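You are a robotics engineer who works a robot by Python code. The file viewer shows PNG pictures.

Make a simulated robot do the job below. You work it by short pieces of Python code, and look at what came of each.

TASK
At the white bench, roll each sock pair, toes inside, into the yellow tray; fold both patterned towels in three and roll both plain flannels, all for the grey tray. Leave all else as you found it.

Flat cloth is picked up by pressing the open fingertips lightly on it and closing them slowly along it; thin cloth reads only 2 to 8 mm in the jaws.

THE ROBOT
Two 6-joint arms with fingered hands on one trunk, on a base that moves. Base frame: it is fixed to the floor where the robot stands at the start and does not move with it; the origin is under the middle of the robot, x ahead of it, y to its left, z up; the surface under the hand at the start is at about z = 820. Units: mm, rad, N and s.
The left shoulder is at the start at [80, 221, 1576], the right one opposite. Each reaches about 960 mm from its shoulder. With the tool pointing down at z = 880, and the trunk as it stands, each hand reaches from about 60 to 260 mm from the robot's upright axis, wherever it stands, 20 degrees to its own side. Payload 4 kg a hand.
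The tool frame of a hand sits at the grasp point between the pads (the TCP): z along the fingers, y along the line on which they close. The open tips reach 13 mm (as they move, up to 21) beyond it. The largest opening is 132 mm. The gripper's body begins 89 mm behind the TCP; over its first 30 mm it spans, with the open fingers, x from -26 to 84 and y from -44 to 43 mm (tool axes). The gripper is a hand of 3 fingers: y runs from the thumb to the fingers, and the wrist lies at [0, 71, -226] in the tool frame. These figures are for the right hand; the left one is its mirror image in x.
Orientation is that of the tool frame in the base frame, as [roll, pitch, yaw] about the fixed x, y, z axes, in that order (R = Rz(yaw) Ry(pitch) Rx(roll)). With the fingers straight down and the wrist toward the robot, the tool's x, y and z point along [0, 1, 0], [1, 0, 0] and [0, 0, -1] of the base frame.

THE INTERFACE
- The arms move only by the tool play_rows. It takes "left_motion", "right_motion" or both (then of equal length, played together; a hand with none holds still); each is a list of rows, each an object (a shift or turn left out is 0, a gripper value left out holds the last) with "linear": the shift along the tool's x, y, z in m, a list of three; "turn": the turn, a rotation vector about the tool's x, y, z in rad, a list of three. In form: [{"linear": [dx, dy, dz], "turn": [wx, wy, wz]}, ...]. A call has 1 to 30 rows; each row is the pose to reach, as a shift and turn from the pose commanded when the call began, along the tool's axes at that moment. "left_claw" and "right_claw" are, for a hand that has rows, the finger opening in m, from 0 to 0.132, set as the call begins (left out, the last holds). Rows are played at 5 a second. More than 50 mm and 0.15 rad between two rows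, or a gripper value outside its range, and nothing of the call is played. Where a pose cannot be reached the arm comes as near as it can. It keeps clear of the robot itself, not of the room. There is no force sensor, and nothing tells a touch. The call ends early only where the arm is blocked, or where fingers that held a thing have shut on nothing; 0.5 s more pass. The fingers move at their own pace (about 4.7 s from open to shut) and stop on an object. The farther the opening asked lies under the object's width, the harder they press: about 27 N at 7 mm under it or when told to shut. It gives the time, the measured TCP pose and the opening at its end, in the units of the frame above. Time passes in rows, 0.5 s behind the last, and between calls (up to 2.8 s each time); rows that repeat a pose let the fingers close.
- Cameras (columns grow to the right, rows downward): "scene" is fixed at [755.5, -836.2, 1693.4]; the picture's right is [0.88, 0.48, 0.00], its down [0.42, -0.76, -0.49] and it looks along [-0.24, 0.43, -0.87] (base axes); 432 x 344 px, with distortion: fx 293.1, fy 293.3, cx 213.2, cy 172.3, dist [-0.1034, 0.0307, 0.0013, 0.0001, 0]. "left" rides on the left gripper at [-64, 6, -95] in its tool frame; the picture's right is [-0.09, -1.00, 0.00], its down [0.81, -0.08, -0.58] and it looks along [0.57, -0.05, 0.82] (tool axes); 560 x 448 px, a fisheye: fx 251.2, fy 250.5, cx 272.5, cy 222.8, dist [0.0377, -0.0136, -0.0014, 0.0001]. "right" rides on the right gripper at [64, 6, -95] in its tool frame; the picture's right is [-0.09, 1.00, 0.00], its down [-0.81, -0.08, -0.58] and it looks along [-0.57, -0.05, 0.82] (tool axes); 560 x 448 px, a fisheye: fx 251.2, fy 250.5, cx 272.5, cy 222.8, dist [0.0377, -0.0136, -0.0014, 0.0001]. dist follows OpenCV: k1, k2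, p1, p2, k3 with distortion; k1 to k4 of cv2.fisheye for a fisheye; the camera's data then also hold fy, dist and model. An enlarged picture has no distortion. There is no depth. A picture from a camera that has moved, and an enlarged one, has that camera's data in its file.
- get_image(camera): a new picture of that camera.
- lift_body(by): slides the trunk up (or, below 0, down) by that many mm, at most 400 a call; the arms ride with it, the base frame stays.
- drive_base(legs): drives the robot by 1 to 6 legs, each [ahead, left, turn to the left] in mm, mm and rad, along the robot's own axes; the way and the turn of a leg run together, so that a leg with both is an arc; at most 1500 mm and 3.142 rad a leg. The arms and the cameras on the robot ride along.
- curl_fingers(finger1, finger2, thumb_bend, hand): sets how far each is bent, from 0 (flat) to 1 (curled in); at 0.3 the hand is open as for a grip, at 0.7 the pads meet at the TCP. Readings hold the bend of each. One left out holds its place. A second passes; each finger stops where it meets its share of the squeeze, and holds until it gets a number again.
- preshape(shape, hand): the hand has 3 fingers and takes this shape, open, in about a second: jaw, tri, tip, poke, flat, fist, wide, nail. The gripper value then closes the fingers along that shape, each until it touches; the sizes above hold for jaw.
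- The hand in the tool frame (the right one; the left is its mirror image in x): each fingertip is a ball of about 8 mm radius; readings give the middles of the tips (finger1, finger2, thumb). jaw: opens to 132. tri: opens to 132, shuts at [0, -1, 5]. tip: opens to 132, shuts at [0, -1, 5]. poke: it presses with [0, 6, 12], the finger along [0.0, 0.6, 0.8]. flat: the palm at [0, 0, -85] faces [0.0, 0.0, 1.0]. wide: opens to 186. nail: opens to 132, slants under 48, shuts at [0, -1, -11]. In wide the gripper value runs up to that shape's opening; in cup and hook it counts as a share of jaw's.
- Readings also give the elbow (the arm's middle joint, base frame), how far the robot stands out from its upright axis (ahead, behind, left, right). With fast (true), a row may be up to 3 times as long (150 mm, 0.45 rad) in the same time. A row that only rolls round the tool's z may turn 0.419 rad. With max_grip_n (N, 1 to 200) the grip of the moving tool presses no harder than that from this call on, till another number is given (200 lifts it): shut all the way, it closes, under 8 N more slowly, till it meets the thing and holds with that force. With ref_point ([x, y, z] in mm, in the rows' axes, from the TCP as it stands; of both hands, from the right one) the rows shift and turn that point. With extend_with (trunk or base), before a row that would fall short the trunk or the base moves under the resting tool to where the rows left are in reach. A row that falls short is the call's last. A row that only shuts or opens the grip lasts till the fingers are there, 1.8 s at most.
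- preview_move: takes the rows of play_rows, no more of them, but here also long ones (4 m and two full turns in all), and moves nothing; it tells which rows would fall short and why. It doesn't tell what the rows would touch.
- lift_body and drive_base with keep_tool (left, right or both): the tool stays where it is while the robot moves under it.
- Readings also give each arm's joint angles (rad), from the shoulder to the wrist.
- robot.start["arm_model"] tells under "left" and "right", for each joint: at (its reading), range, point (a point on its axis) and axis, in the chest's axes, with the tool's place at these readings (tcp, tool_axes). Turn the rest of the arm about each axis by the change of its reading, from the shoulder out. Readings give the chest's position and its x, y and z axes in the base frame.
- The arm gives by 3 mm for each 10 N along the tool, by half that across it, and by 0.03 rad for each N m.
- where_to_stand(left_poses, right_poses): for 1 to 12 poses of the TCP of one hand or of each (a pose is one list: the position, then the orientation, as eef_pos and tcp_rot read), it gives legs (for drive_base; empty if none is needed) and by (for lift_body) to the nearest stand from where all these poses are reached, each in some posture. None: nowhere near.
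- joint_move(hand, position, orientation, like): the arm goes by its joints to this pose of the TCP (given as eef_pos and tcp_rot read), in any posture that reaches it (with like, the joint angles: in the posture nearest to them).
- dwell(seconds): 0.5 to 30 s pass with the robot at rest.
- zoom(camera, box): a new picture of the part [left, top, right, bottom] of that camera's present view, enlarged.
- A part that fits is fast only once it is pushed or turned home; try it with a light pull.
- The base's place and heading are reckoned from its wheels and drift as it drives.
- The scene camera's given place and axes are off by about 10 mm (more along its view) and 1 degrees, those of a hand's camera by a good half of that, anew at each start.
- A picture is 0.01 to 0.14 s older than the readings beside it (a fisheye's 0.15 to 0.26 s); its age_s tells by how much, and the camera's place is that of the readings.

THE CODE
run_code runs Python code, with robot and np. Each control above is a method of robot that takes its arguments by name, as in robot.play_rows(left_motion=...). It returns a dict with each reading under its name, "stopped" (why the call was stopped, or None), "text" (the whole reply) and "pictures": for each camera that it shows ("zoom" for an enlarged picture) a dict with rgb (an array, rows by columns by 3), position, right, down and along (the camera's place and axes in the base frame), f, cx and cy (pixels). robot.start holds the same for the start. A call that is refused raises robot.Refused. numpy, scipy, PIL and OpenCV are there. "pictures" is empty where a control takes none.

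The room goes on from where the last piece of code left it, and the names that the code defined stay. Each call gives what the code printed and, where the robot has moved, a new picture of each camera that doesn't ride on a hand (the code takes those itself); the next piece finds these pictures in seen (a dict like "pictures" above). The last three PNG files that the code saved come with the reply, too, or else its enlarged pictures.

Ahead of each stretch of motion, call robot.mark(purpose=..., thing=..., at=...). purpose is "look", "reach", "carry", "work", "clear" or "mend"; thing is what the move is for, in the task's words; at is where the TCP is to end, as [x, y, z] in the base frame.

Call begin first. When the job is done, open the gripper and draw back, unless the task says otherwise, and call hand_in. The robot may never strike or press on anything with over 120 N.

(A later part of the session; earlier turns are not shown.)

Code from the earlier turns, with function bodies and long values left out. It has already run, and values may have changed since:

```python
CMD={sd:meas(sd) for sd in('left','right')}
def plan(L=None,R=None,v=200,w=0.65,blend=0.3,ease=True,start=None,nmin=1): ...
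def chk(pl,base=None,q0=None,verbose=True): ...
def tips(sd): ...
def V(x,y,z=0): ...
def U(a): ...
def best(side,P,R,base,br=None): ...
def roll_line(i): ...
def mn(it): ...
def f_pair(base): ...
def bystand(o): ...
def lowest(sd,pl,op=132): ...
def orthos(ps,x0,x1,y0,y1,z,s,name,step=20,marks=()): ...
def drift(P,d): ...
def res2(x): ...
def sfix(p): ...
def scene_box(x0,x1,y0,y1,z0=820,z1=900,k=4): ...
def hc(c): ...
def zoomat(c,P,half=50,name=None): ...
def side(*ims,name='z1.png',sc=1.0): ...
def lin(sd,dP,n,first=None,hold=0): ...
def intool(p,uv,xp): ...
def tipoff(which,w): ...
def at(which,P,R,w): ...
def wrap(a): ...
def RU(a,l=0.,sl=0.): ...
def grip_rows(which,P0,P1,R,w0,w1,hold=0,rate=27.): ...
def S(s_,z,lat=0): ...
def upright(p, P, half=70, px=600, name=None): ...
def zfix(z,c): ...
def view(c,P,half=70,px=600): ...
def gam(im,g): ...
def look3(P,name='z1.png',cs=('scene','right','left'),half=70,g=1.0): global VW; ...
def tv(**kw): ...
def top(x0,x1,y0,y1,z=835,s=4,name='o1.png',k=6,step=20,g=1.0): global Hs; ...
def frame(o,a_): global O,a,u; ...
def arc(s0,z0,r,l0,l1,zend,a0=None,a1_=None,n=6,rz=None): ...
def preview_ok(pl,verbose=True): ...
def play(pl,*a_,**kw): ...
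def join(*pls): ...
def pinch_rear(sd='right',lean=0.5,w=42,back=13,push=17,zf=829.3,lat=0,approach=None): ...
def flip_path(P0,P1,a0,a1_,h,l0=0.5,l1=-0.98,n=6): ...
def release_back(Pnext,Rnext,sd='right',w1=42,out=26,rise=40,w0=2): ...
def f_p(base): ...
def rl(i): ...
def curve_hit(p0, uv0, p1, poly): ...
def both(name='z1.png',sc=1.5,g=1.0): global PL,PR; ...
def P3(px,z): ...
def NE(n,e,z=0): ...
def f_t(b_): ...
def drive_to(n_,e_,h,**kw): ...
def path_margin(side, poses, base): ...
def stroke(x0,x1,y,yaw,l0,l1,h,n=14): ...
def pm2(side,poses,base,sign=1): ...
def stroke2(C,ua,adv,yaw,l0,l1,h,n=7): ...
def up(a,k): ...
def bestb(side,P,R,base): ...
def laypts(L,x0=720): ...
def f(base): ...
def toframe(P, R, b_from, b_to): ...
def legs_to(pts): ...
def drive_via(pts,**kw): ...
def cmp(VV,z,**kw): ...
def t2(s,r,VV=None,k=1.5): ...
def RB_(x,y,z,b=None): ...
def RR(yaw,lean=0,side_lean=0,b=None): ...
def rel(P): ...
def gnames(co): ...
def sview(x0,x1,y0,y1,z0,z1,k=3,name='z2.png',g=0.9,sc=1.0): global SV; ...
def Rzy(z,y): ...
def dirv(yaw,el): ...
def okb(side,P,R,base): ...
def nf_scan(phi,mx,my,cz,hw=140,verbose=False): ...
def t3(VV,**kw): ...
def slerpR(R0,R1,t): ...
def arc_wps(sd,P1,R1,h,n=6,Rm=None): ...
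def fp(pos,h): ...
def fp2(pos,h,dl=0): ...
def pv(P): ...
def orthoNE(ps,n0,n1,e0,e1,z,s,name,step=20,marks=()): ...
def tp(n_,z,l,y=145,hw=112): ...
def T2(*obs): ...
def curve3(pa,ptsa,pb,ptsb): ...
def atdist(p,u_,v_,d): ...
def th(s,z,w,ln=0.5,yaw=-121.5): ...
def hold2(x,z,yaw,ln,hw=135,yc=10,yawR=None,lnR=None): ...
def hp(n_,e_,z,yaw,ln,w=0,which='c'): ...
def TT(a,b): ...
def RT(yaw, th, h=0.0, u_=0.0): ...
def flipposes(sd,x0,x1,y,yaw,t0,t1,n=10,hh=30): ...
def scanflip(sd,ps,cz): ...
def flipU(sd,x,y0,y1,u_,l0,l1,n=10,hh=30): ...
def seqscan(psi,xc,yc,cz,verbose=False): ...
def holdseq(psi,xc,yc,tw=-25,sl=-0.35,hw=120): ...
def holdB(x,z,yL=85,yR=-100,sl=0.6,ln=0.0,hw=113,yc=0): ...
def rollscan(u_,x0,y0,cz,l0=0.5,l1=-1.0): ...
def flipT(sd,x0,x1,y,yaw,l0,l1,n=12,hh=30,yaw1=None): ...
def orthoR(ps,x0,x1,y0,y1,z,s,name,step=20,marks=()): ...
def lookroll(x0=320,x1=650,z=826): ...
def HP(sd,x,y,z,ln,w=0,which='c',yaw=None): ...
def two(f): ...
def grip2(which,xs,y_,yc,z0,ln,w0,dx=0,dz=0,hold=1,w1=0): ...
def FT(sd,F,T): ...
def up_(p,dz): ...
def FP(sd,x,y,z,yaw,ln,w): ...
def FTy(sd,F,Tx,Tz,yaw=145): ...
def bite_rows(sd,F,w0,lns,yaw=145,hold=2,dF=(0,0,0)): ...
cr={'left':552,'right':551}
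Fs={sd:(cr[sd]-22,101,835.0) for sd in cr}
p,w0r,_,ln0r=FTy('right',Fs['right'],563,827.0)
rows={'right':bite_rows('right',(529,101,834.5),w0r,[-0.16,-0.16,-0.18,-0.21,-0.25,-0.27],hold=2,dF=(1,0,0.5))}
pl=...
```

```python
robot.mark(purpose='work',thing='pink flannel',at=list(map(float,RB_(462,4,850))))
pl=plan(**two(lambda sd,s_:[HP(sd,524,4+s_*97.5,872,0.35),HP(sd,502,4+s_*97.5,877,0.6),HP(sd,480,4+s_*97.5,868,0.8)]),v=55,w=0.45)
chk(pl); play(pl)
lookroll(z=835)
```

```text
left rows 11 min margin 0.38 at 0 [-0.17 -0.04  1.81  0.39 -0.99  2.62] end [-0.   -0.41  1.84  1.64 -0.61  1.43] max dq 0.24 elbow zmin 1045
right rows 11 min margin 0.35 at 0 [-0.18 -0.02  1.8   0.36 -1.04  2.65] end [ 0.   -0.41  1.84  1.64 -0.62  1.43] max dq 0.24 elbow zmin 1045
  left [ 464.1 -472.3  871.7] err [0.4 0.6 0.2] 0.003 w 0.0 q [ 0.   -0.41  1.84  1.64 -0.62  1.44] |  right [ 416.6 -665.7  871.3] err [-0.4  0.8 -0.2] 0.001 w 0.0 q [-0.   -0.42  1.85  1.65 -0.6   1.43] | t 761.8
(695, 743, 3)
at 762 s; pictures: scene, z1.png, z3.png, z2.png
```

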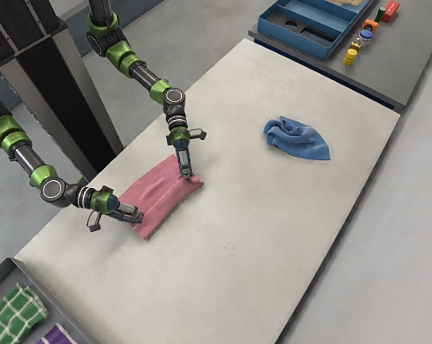

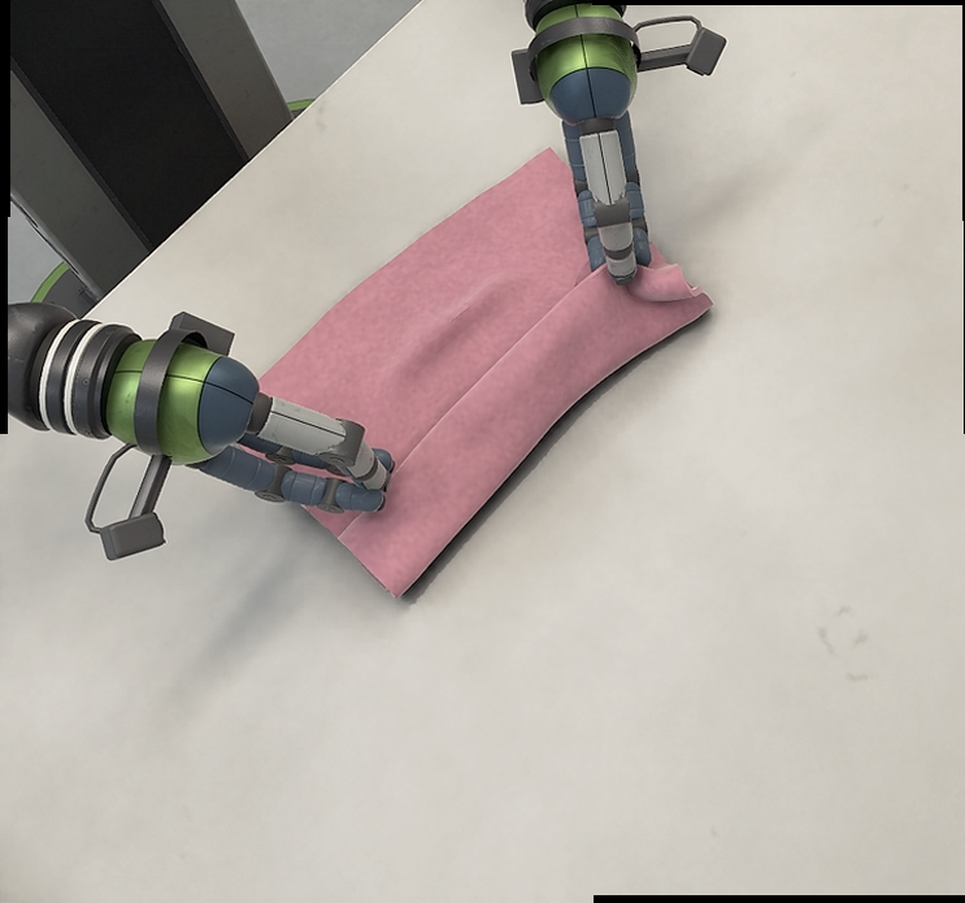

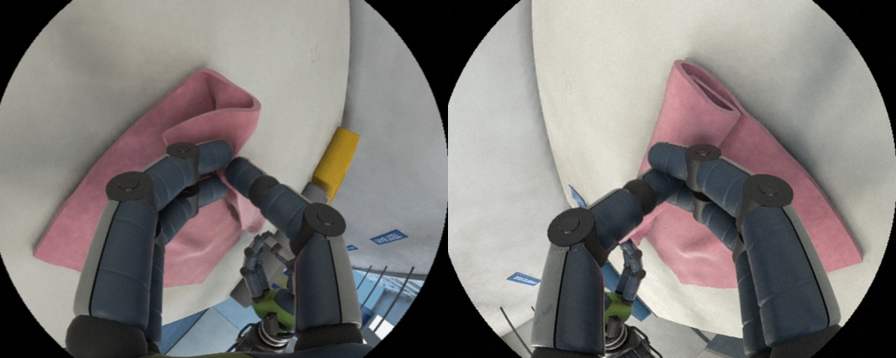

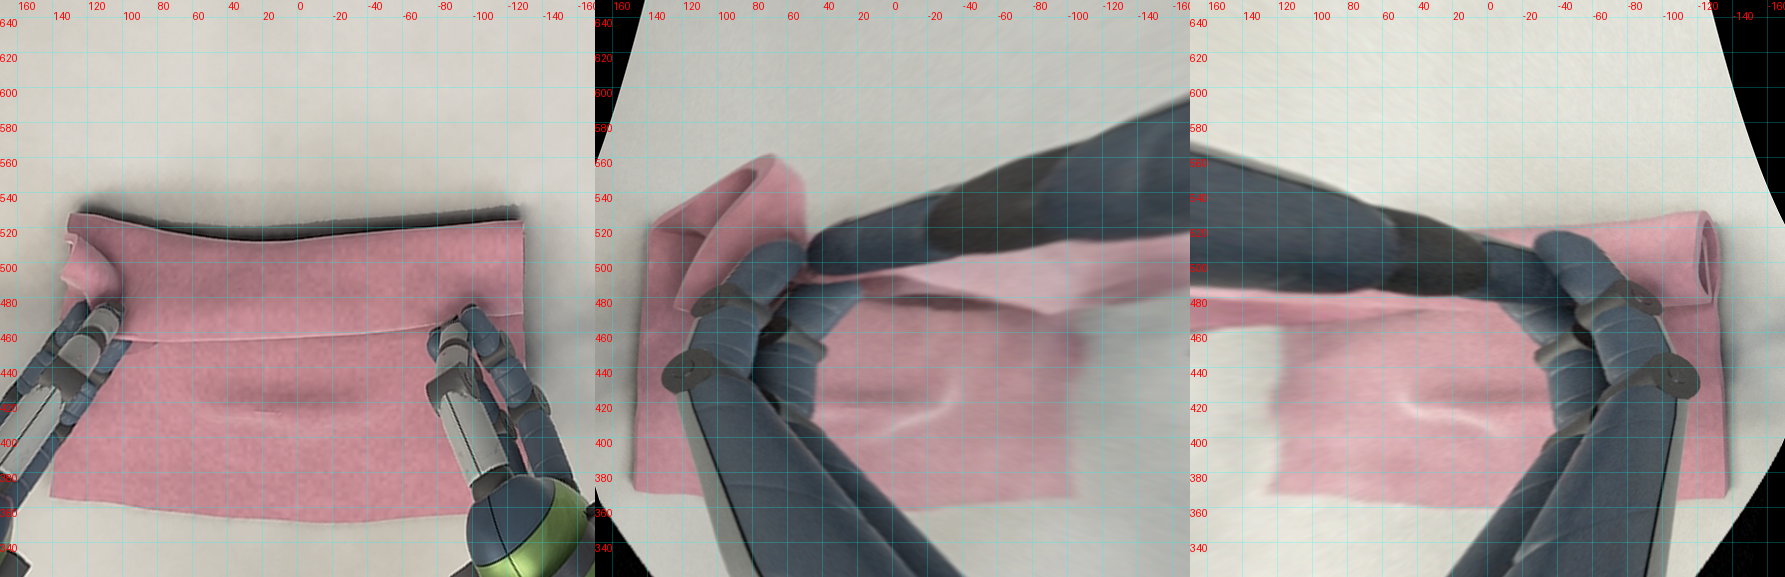

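```python
look3(RB_(500,-115,835),'z1.png',half=55,g=0.8)
look3(RB_(500,115,850),'z2.png',half=55,g=0.8)
for sd in cr: print(sd, np.round([rel(t) for t in tips(sd)],1))
```

```text
left [[484.5 114.1 865.5]
 [470.9  94.8 865.4]
 [486.   97.7 874.9]]
right [[ 487.  -102.8  871.9]
 [ 471.   -83.7  867.2]
 [ 478.   -93.6  871.8]]
at 762 s; pictures: z1.png, z2.png
```

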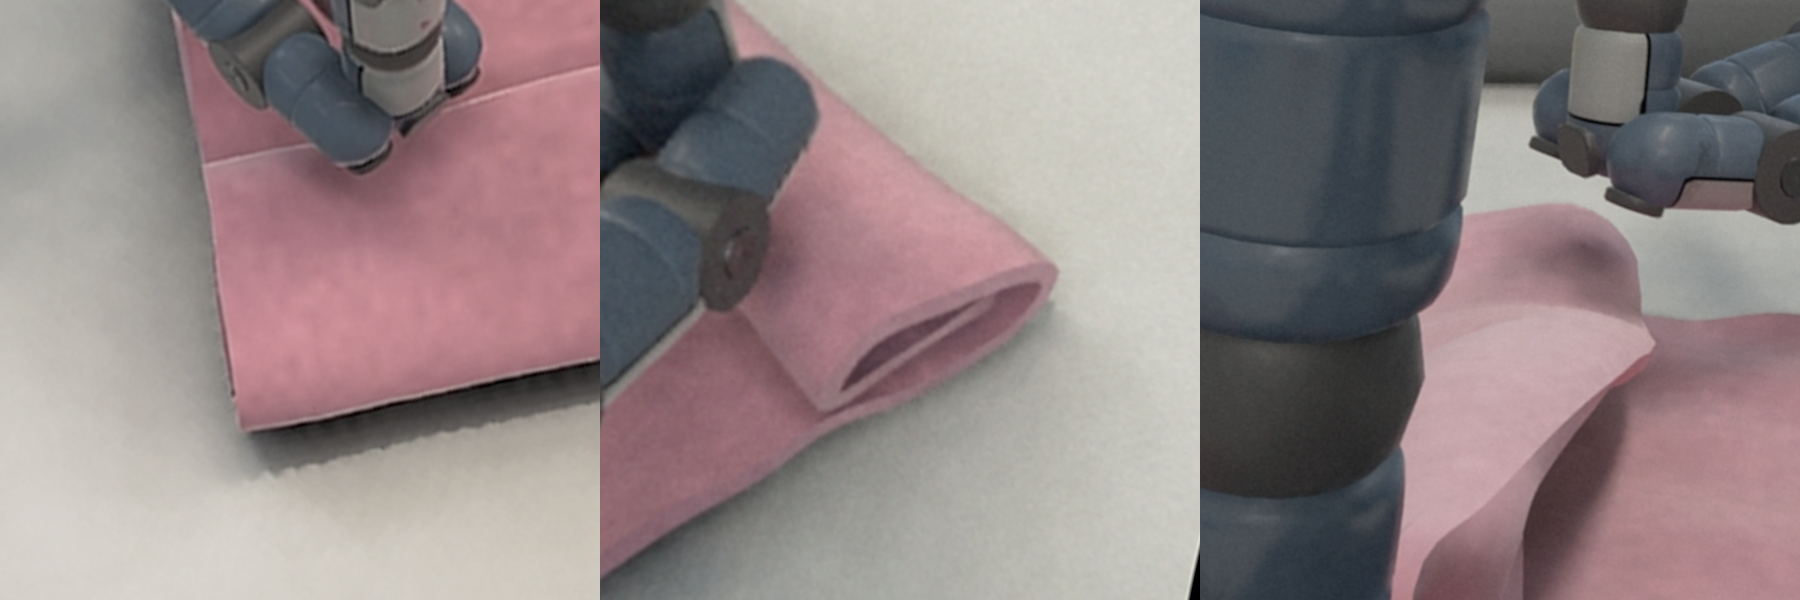

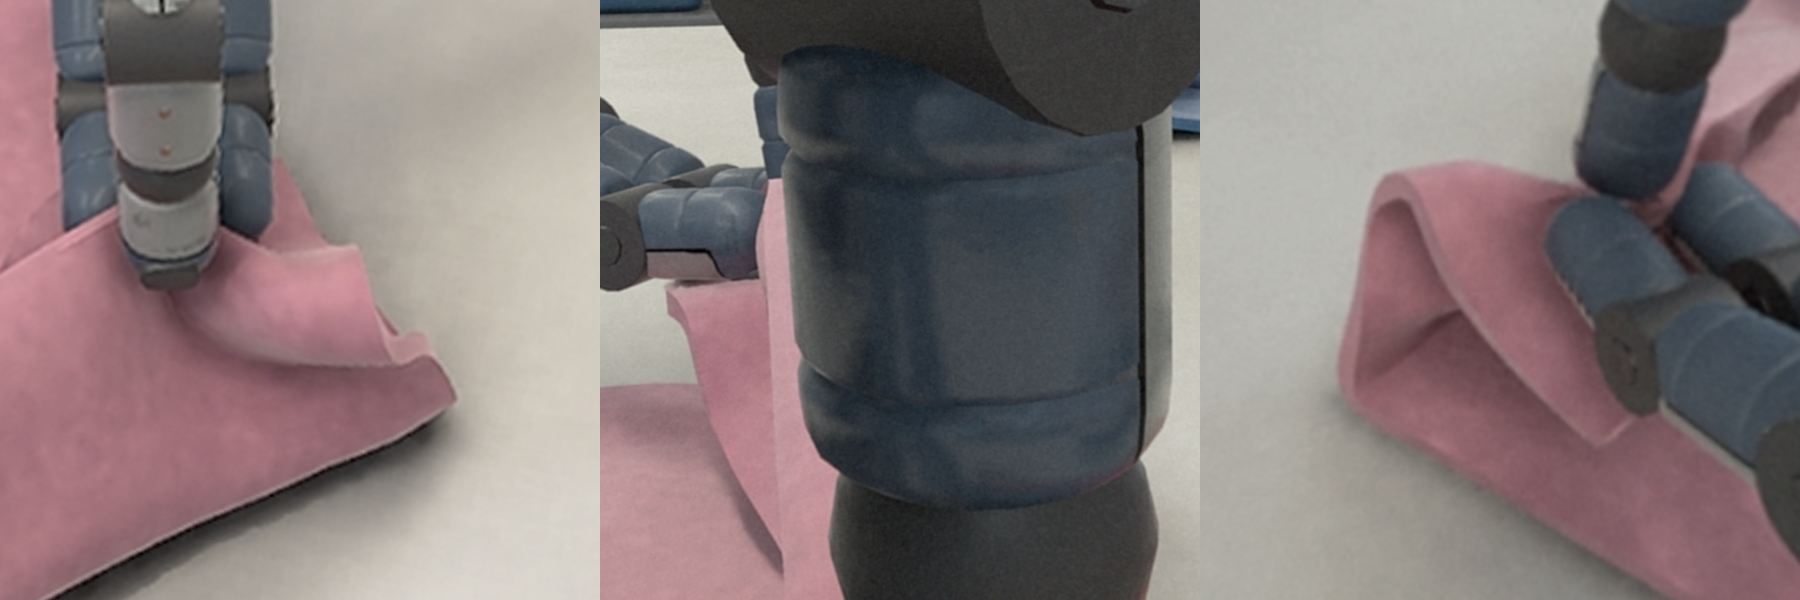

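```python
pl=plan(L=[HP('left',472,101,866,0.95,yaw=165),HP('left',464,101,860,1.0,yaw=182)],R=[HP('right',490,-94,876,0.5),HP('right',505,-94,878,0.2)],v=50,w=0.5)
chk(pl); play(pl,rc=34)
look3(RB_(495,115,845),'z1.png',half=60,g=0.8)
both('z3.png',0.8)
```

```text
left rows 10 min margin -1.40 at 9 [-0.73 -0.42  1.68  4.26 -0.87 -1.04] end [-0.73 -0.42  1.68  4.26 -0.87 -1.04] max dq 0.67 elbow zmin 1063
right rows 10 min margin 0.38 at 9 [-0.17 -0.13  1.94  0.41 -1.    2.63] end [-0.17 -0.13  1.94  0.41 -1.    2.63] max dq 0.21 elbow zmin 1045
left hand would fall short: row 6, 7, 8, 9, 10 (row 6: joint 4 at its end (1 is at the shoulder); short by 5.0 mm and 0.14 rad; another posture of the arm reaches the last pose; with extend_with the robot looks for a place from which the rows are in reach)
left fingertips at the last pose, as now bent (base frame): [[450.0, -460.0, 857.0], [447.0, -483.0, 858.0], [456.0, -473.0, 868.0]]
right fingertips at the last pose, as now bent (base frame): [[450.0, -682.0, 880.0], [437.0, -661.0, 878.0], [446.0, -670.0, 882.0]]
Traceback (most recent call last):
  File "code300", line 2, in <module>
    chk(pl); play(pl,rc=34)
             ~~~~^^^^^^^^^^
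  File "code47", line 11, in play
    if not preview_ok(pl): raise RuntimeError('preview')
                           ^^^^^^^^^^^^^^^^^^^^^^^^^^^^^
RuntimeError: preview
at 762 s; pictures: scene
```

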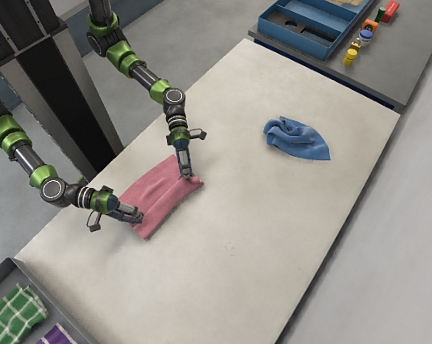

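```python
for yaw in (150,155,160,165,170):
  for ln in (0.8,0.95,1.1,1.25):
    pl=plan(L=[HP('left',464,101,862,ln,yaw=yaw)],v=50,w=0.5); r=chk(pl,verbose=False)['left']; print(yaw,ln,round(r[0],2),r[1].round(2),round(r[2],2))
print(np.round(rel(t3('left',(403,445),'scene',(358,247))),1) if False else '')
```

```text
150 0.8 0.68 [-0.09 -0.47  1.86  1.78 -0.45  1.31] 0.06
150 0.95 0.67 [-0.06 -0.47  1.76  2.19 -0.59  0.9 ] 0.21
150 1.1 0.43 [-0.03 -0.45  1.63  2.43 -0.78  0.67] 0.23
150 1.25 0.28 [-0.02 -0.4   1.48  2.58 -0.99  0.53] 0.2
155 0.8 0.67 [-0.18 -0.48  1.87  1.97 -0.28  1.14] 0.15
155 0.95 0.39 [-0.16 -0.49  1.77  2.48 -0.46  0.64] 0.3
155 1.1 0.18 [-0.14 -0.47  1.64  2.68 -0.68  0.43] 0.3
155 1.25 0.07 [-0.14 -0.42  1.5   2.79 -0.92  0.33] 0.24
160 0.8 0.28 [-0.28 -0.49  1.87  2.59 -0.14  0.55] 0.35
160 0.95 -0.07 [-0.27 -0.5   1.77  2.93 -0.38  0.2 ] 0.43
160 1.1 -0.14 [-0.27 -0.48  1.65  3.01 -0.63  0.13] 0.36
160 1.25 -0.18 [-0.27 -0.43  1.5   3.04 -0.88  0.09] 0.3
165 0.8 -1.08 [-0.38 -0.49  1.87  3.94 -0.16 -0.78] 1.08
165 0.95 -0.62 [-0.39 -0.5   1.77  3.48 -0.39 -0.32] 0.58
165 1.1 -0.5 [-0.39 -0.47  1.65  3.36 -0.64 -0.21] 0.41
165 1.25 -0.44 [-0.4  -0.43  1.5   3.3  -0.89 -0.15] 0.33
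170 0.8 -1.52 [-0.48 -0.48  1.87  4.38 -0.32 -1.2 ] 1.49
170 0.95 -1.03 [-0.5  -0.48  1.77  3.89 -0.49 -0.71] 0.72
170 1.1 -0.81 [-0.52 -0.46  1.64  3.67 -0.7  -0.5 ] 0.5
170 1.25 -0.68 [-0.52 -0.42  1.49  3.55 -0.94 -0.38] 0.4

at 762 s; pictures: none, as the robot has not moved
```

```python
pl=plan(L=[HP('left',472,101,867,0.97,yaw=149),HP('left',463,101,862,1.12,yaw=153)],R=[HP('right',490,-94,876,0.55),HP('right',505,-94,878,0.3)],v=50,w=0.45)
chk(pl); play(pl,rc=34)
look3(RB_(490,115,845),'z1.png',half=60,g=0.8)
both('z3.png',0.8)
```

```text
left rows 9 min margin 0.27 at 8 [-0.1  -0.46  1.62  2.59 -0.75  0.52] end [-0.1  -0.46  1.62  2.59 -0.75  0.52] max dq 0.17 elbow zmin 1063
right rows 9 min margin 0.47 at 8 [-0.14 -0.18  1.95  0.51 -0.9   2.54] end [-0.14 -0.18  1.95  0.51 -0.9   2.54] max dq 0.23 elbow zmin 1046
  left [ 446.7 -468.5  864.3] err [0.6 0.7 0.1] 0.005 w 0.0 q [-0.09 -0.46  1.62  2.59 -0.75  0.52] |  right [ 443.1 -670.9  882.7] err [-0.   1.2 -0.1] 0.003 w 35.5 q [-0.14 -0.19  1.96  0.5  -0.89  2.55] | t 764.4
at 764 s; pictures: scene, z1.png, z3.png
```

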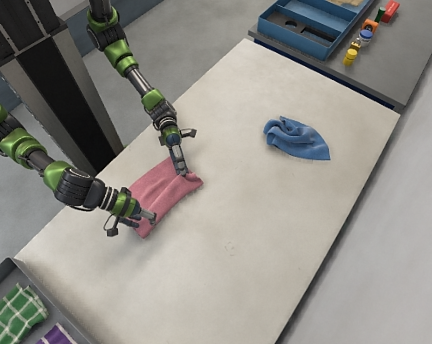

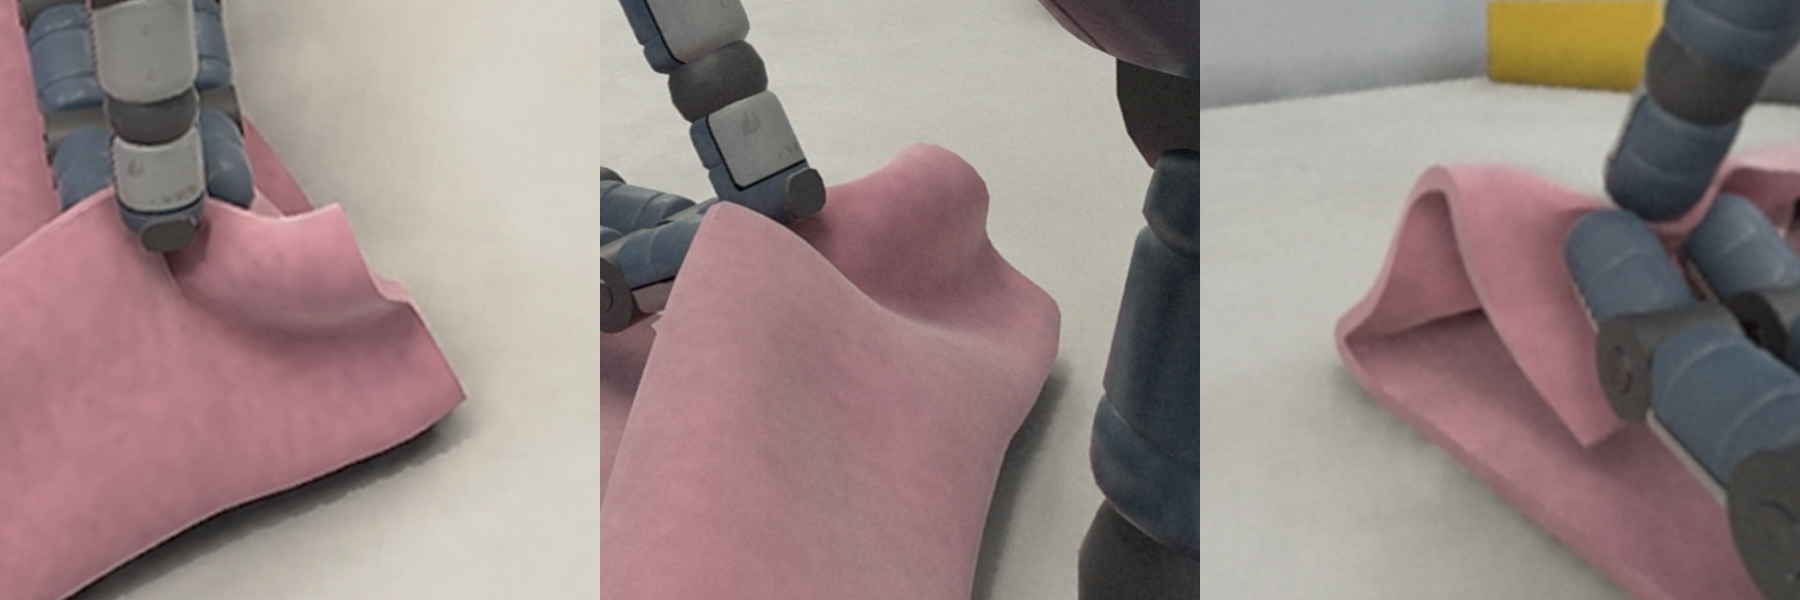

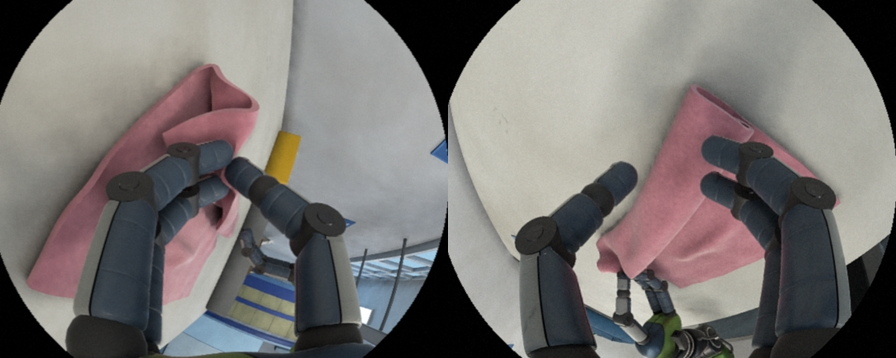

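```python
robot.mark(purpose='clear',thing='pink flannel',at=list(map(float,RB_(463,101,870))))
P,R_=CMD['left']; F=P+R_@tipoff('f',0)
play({'left':grip_rows('f',F,F+RB_(3,0,-1)-RB_(0,0,0),R_,0,22,hold=1)},lc=22)
look3(RB_(490,115,845),'z1.png',half=60,g=0.8)
both('z3.png',0.8)
```

```text
left [ 452.6 -472.4  873.1] err [-0.   0.6  0. ] 0.005 w 22.3 q [-0.1  -0.46  1.65  2.59 -0.72  0.53] |  right [ 443.  -671.   882.8] err [-0.1  1.1  0. ] 0.004 w 35.5 q [-0.14 -0.19  1.96  0.5  -0.89  2.55] | t 765.9
at 766 s; pictures: scene, z1.png, z3.png
```

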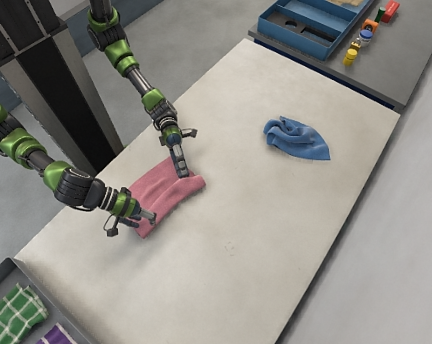

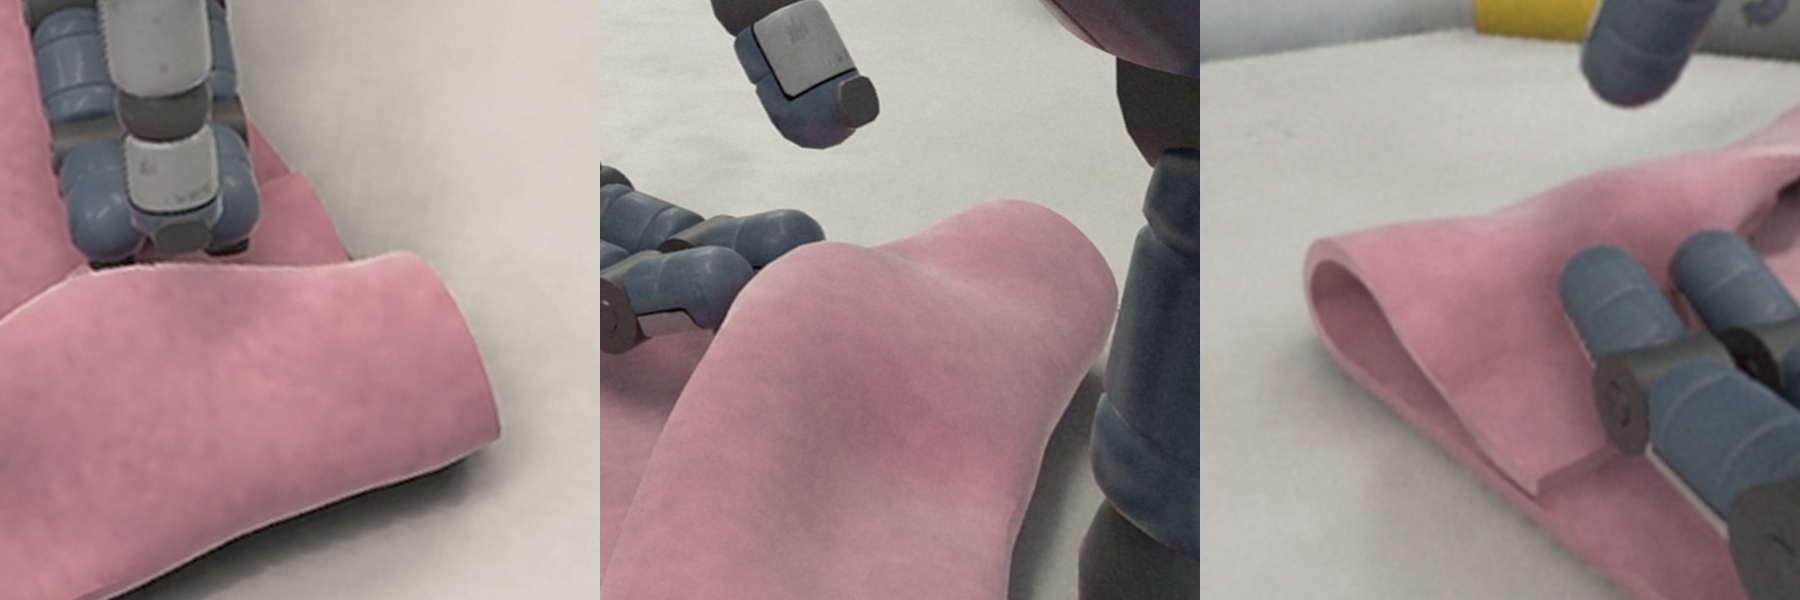

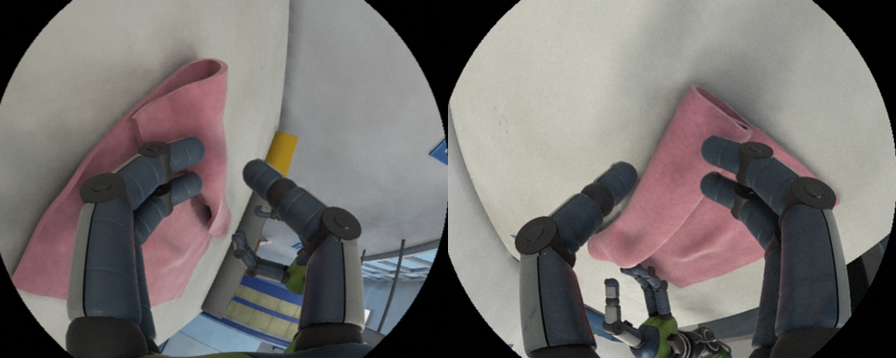

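```python
X,e=t3(VW,left=(1537,485),scene=(303,172)); print('corner',np.round(rel(X),1),e)
X,e=t3(VW,left=(1345,240),scene=(425,258)); print('apex',np.round(rel(X),1),e)
X,e=t3(VW,left=(1308,285),scene=(499,425)); print('back',np.round(rel(X),1),e)
for sd in cr: print(sd, np.round([rel(t) for t in tips(sd)],1))
lookroll(z=828)
look3(RB_(470,60,835),'z3.png',half=70,g=0.8)
```

```text
corner [461.  138.1 831.6] [0.1 0.1]
apex [505.3 136.8 860.5] [1.8 1.8]
back [534.2 131.4 839. ] [0.2 0.2]
left [[468.3 113.  854.1]
 [456.8  92.6 853.8]
 [476.4  96.  889.4]]
right [[ 492.3 -116.3  869.9]
 [ 477.4  -96.5  870.4]
 [ 524.7  -78.9  886.7]]
(695, 743, 3)
at 766 s; pictures: z1.png, z2.png, z3.png
```

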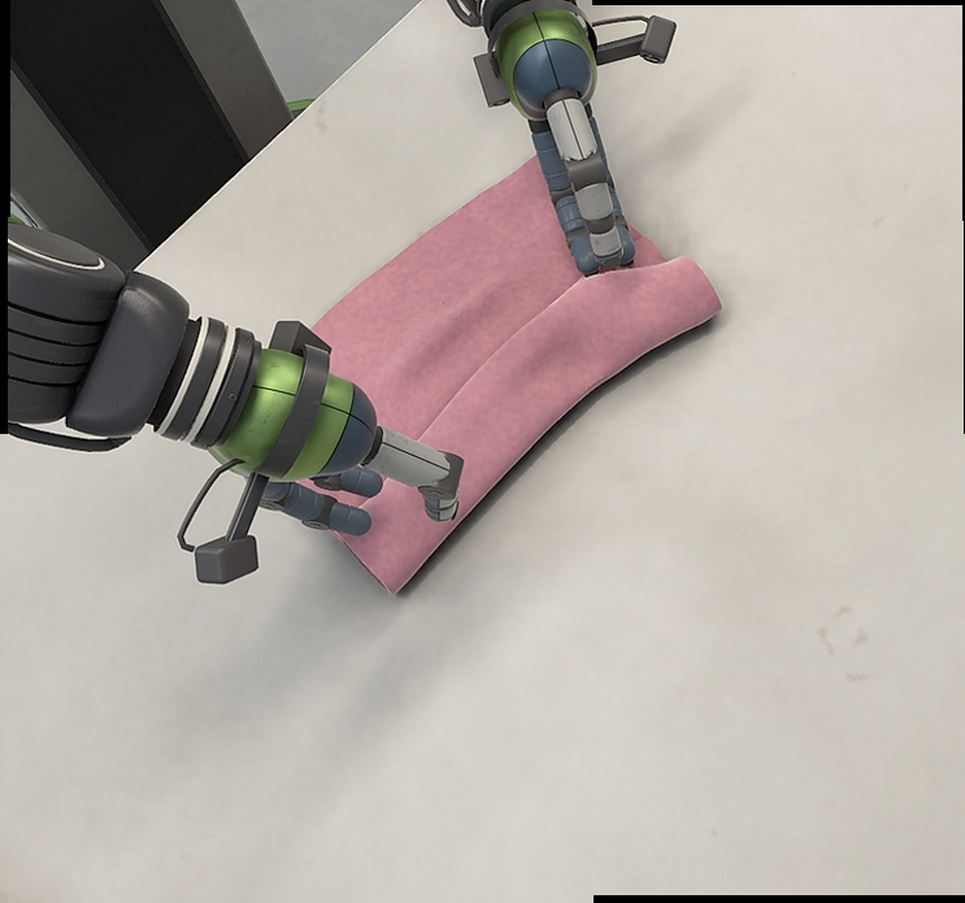

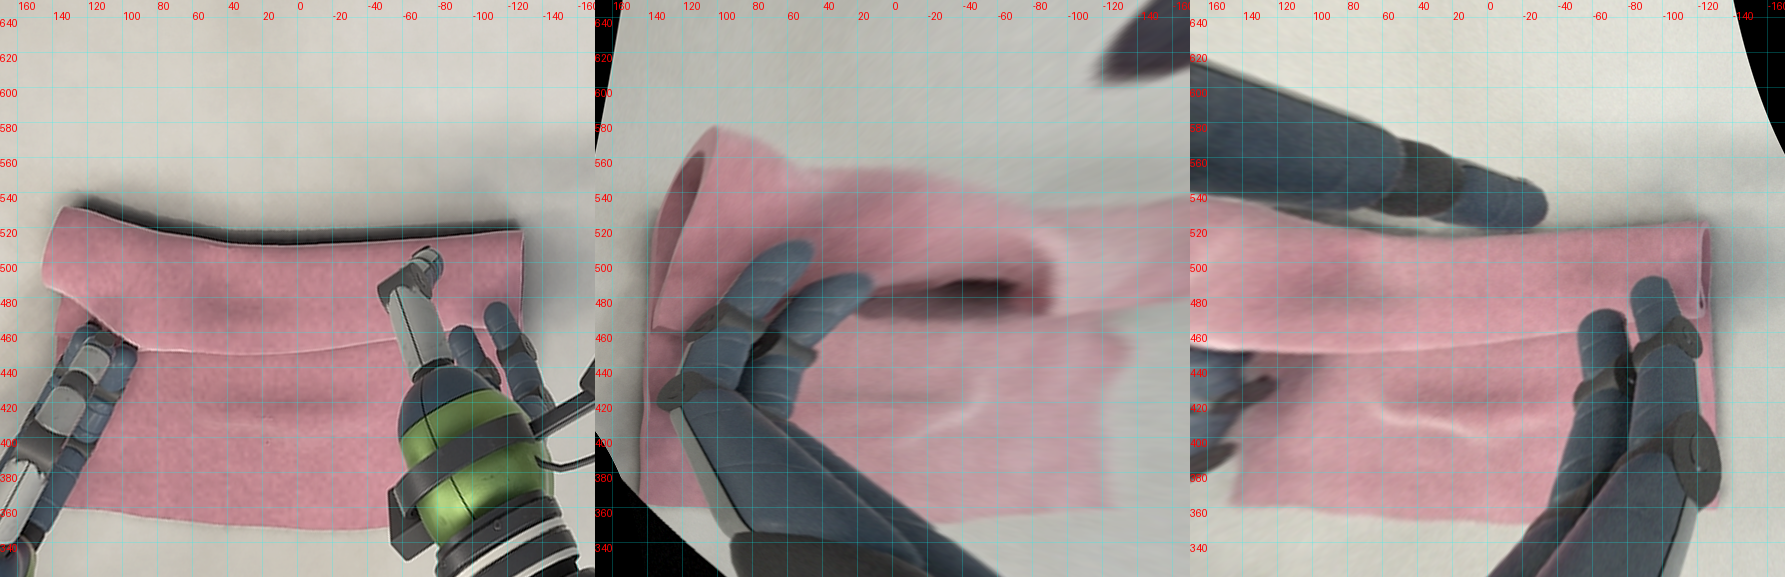

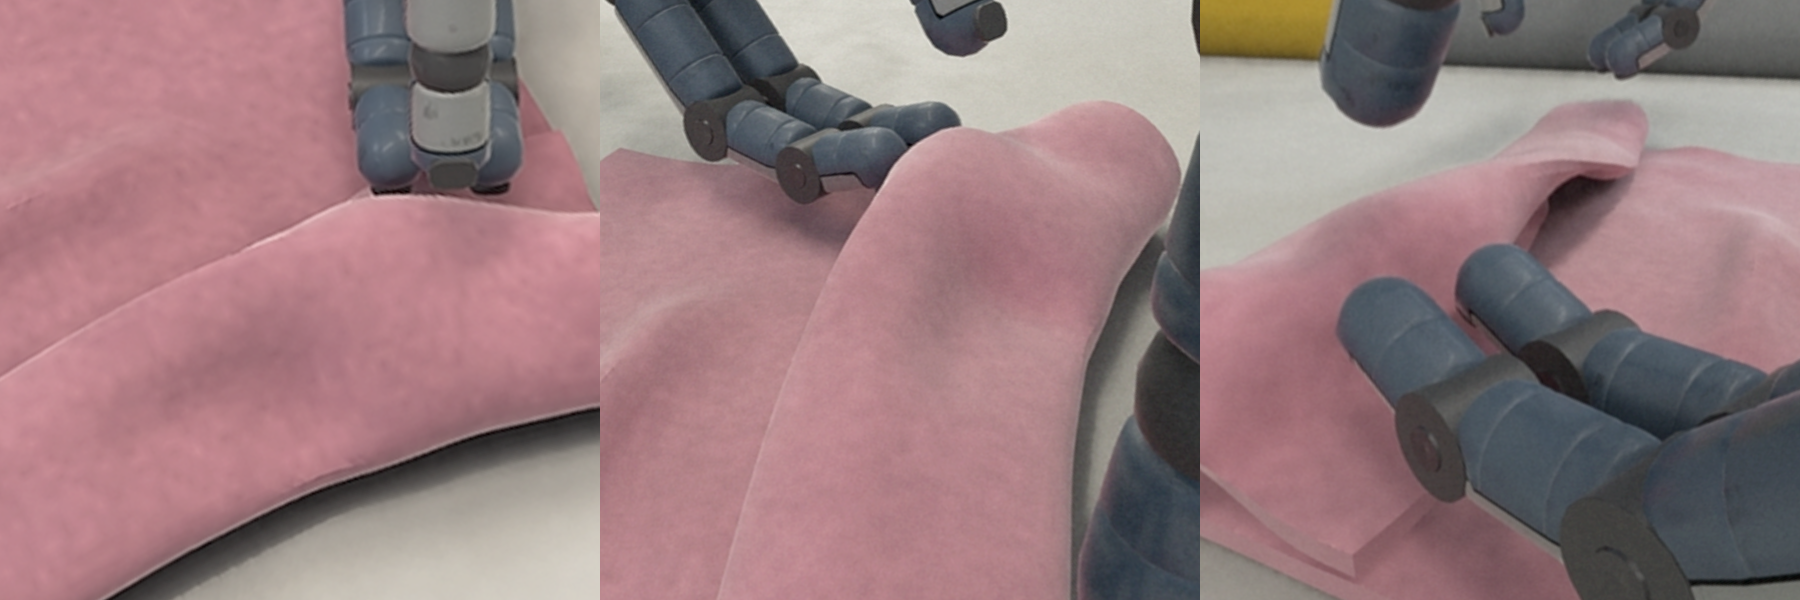

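```python
robot.mark(purpose='mend',thing='pink flannel',at=list(map(float,RB_(495,108,845))))
pl=plan(L=[FP('left',448,108,858,152,0.8,45),FP('left',446,118,853,152,0.33,82),FP('left',447,121,834.3,152,0.12,84)],v=45,w=0.36)
chk(pl); play(pl,lc=84)
print(np.round([rel(t) for t in tips('left')],1))
look3(RB_(490,115,840),'z1.png',half=70,g=0.8)
```

```text
left rows 17 min margin 0.17 at 16 [-0.24 -0.14  1.87  0.23 -0.94  2.83] end [-0.24 -0.14  1.87  0.23 -0.94  2.83] max dq 0.33 elbow zmin 1045
  left [ 476.4 -477.2  846.5] err [0.2 0.4 1.3] 0.009 w 84.5 q [-0.24 -0.14  1.87  0.22 -0.95  2.84] |  right [ 442.9 -671.2  882.8] err [-0.2  0.9  0. ] 0.004 w 35.5 q [-0.14 -0.19  1.96  0.5  -0.89  2.55] | t 769.8
[[452.3 135.5 836.3]
 [441.1 114.3 836.3]
 [535.3  78.4 848.8]]
at 770 s; pictures: scene, z1.png
```

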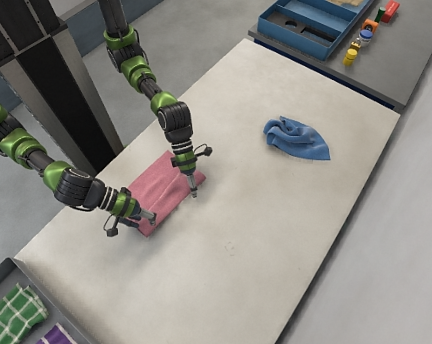

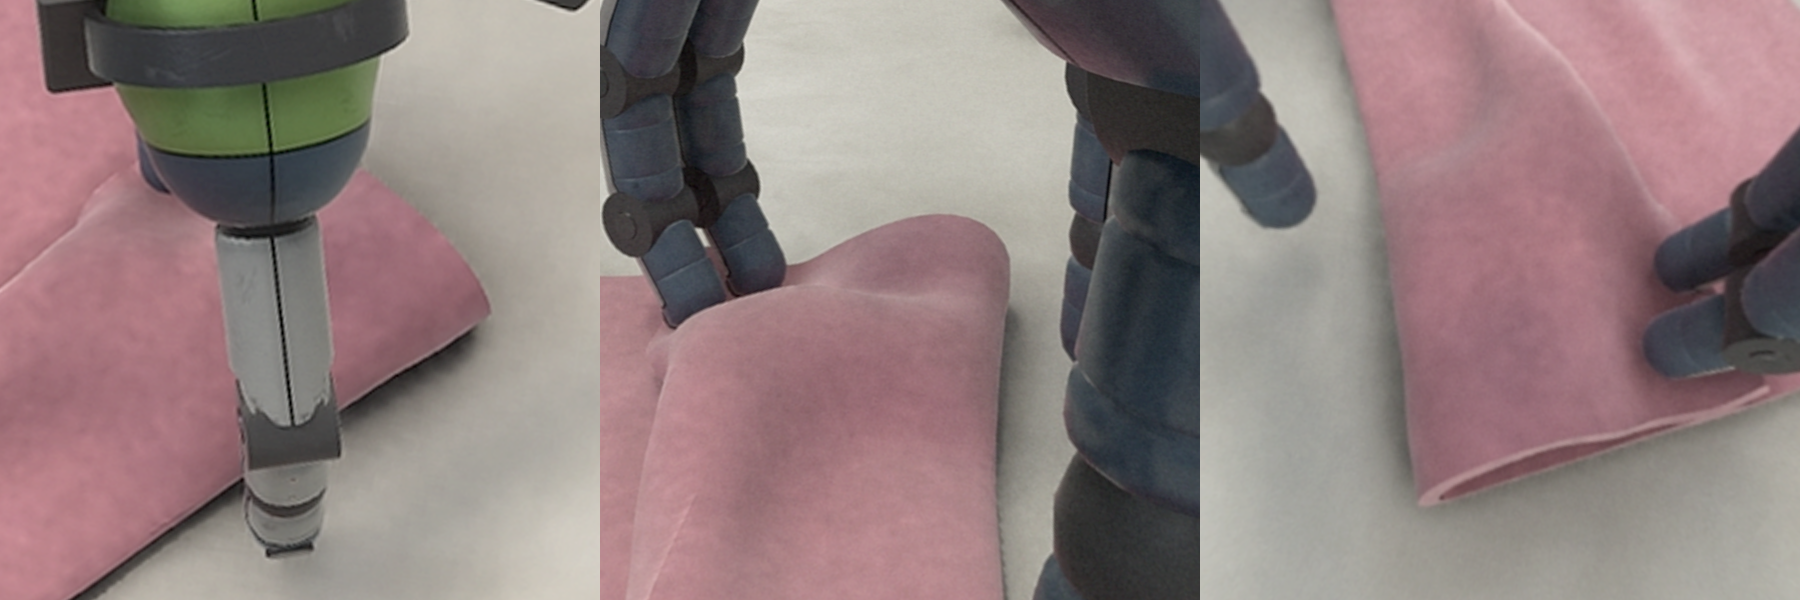

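```python
lookroll(z=828)
```

```text
(695, 743, 3)
at 770 s; pictures: z1.png, z3.png, z2.png
```

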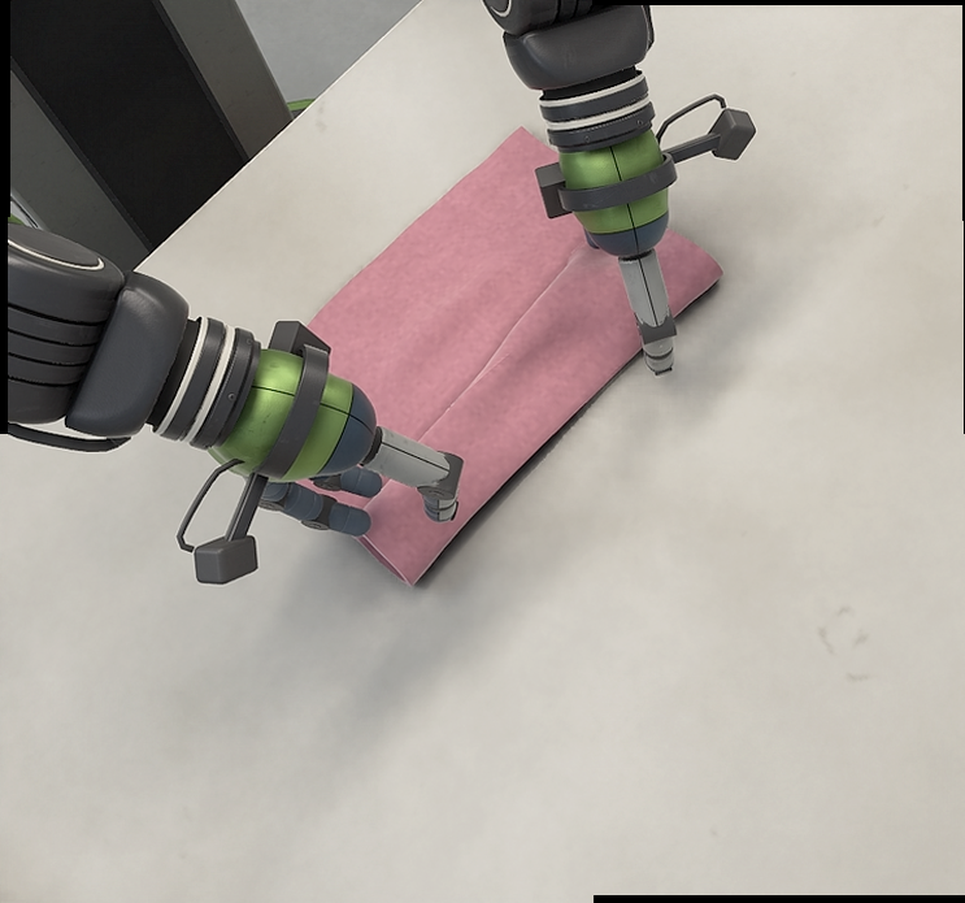

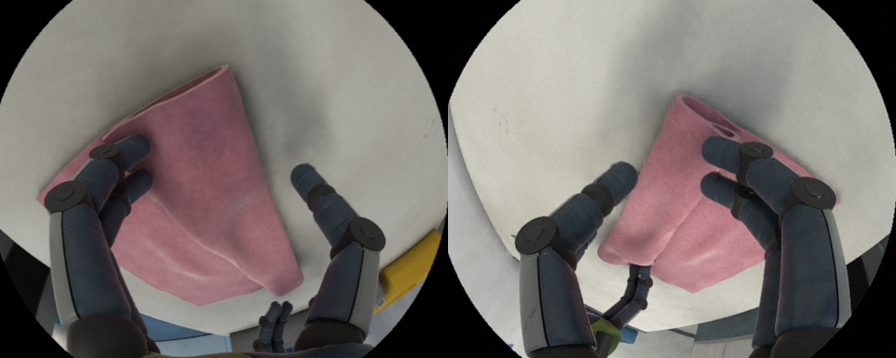

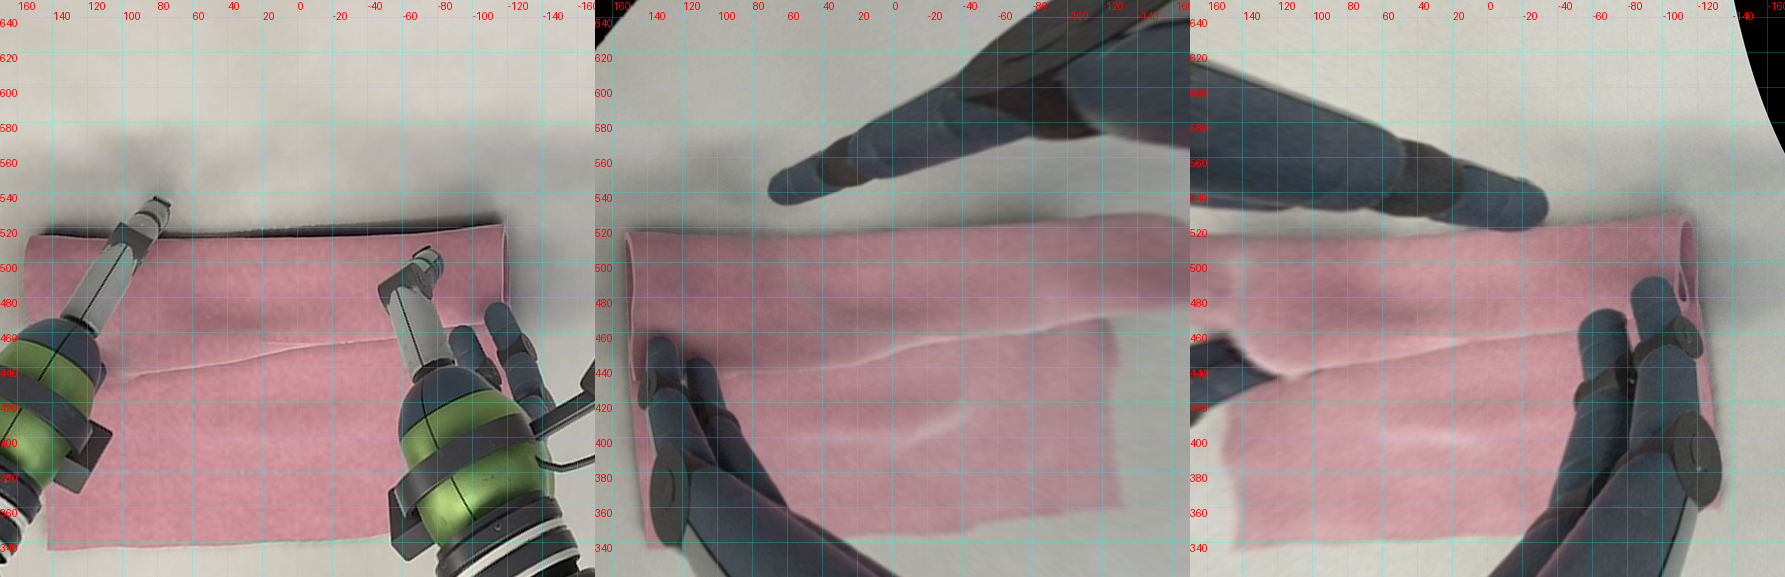

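```python
def FTp(sd,F,T): return FT(sd,F,T)[0]
T1=(529,81,833.5)
p0,wa,ya,la=FT('left',(435,124,834.3),T1); print(wa,ya,la)
rows=[up_(CMD['left'],2),up_(CMD['left'],4.5),FTp('left',(441,122,840),(532,79,845)),FTp('left',(436,124,839),(530,80,839)),up_(p0,2),p0]
chk({'left':rows}); play({'left':rows},lc=wa)
print(np.round([rel(t) for t in tips('left')],1))
look3(RB_(470,125,835),'z1.png',half=70,g=0.8)
```

```text
86.87136934374044 155.41842551743133 -0.0077391640556699875
left rows 6 min margin 0.05 at 4 [-0.26 -0.09  1.84  0.12 -1.07  2.95] end [-0.26 -0.09  1.83  0.12 -1.06  2.95] max dq 0.09 elbow zmin 1045
  left [ 469.1 -470.4  839.9] err [0.  0.7 1. ] 0.006 w 86.6 q [-0.26 -0.1   1.84  0.12 -1.06  2.94] |  right [ 443.  -671.2  882.7] err [-0.1  0.9 -0.1] 0.004 w 35.5 q [-0.14 -0.19  1.96  0.5  -0.89  2.55] | t 771.4
[[439.8 139.5 835.1]
 [429.9 118.1 835.7]
 [528.2  85.5 835.6]]
at 771 s; pictures: scene, z1.png
```

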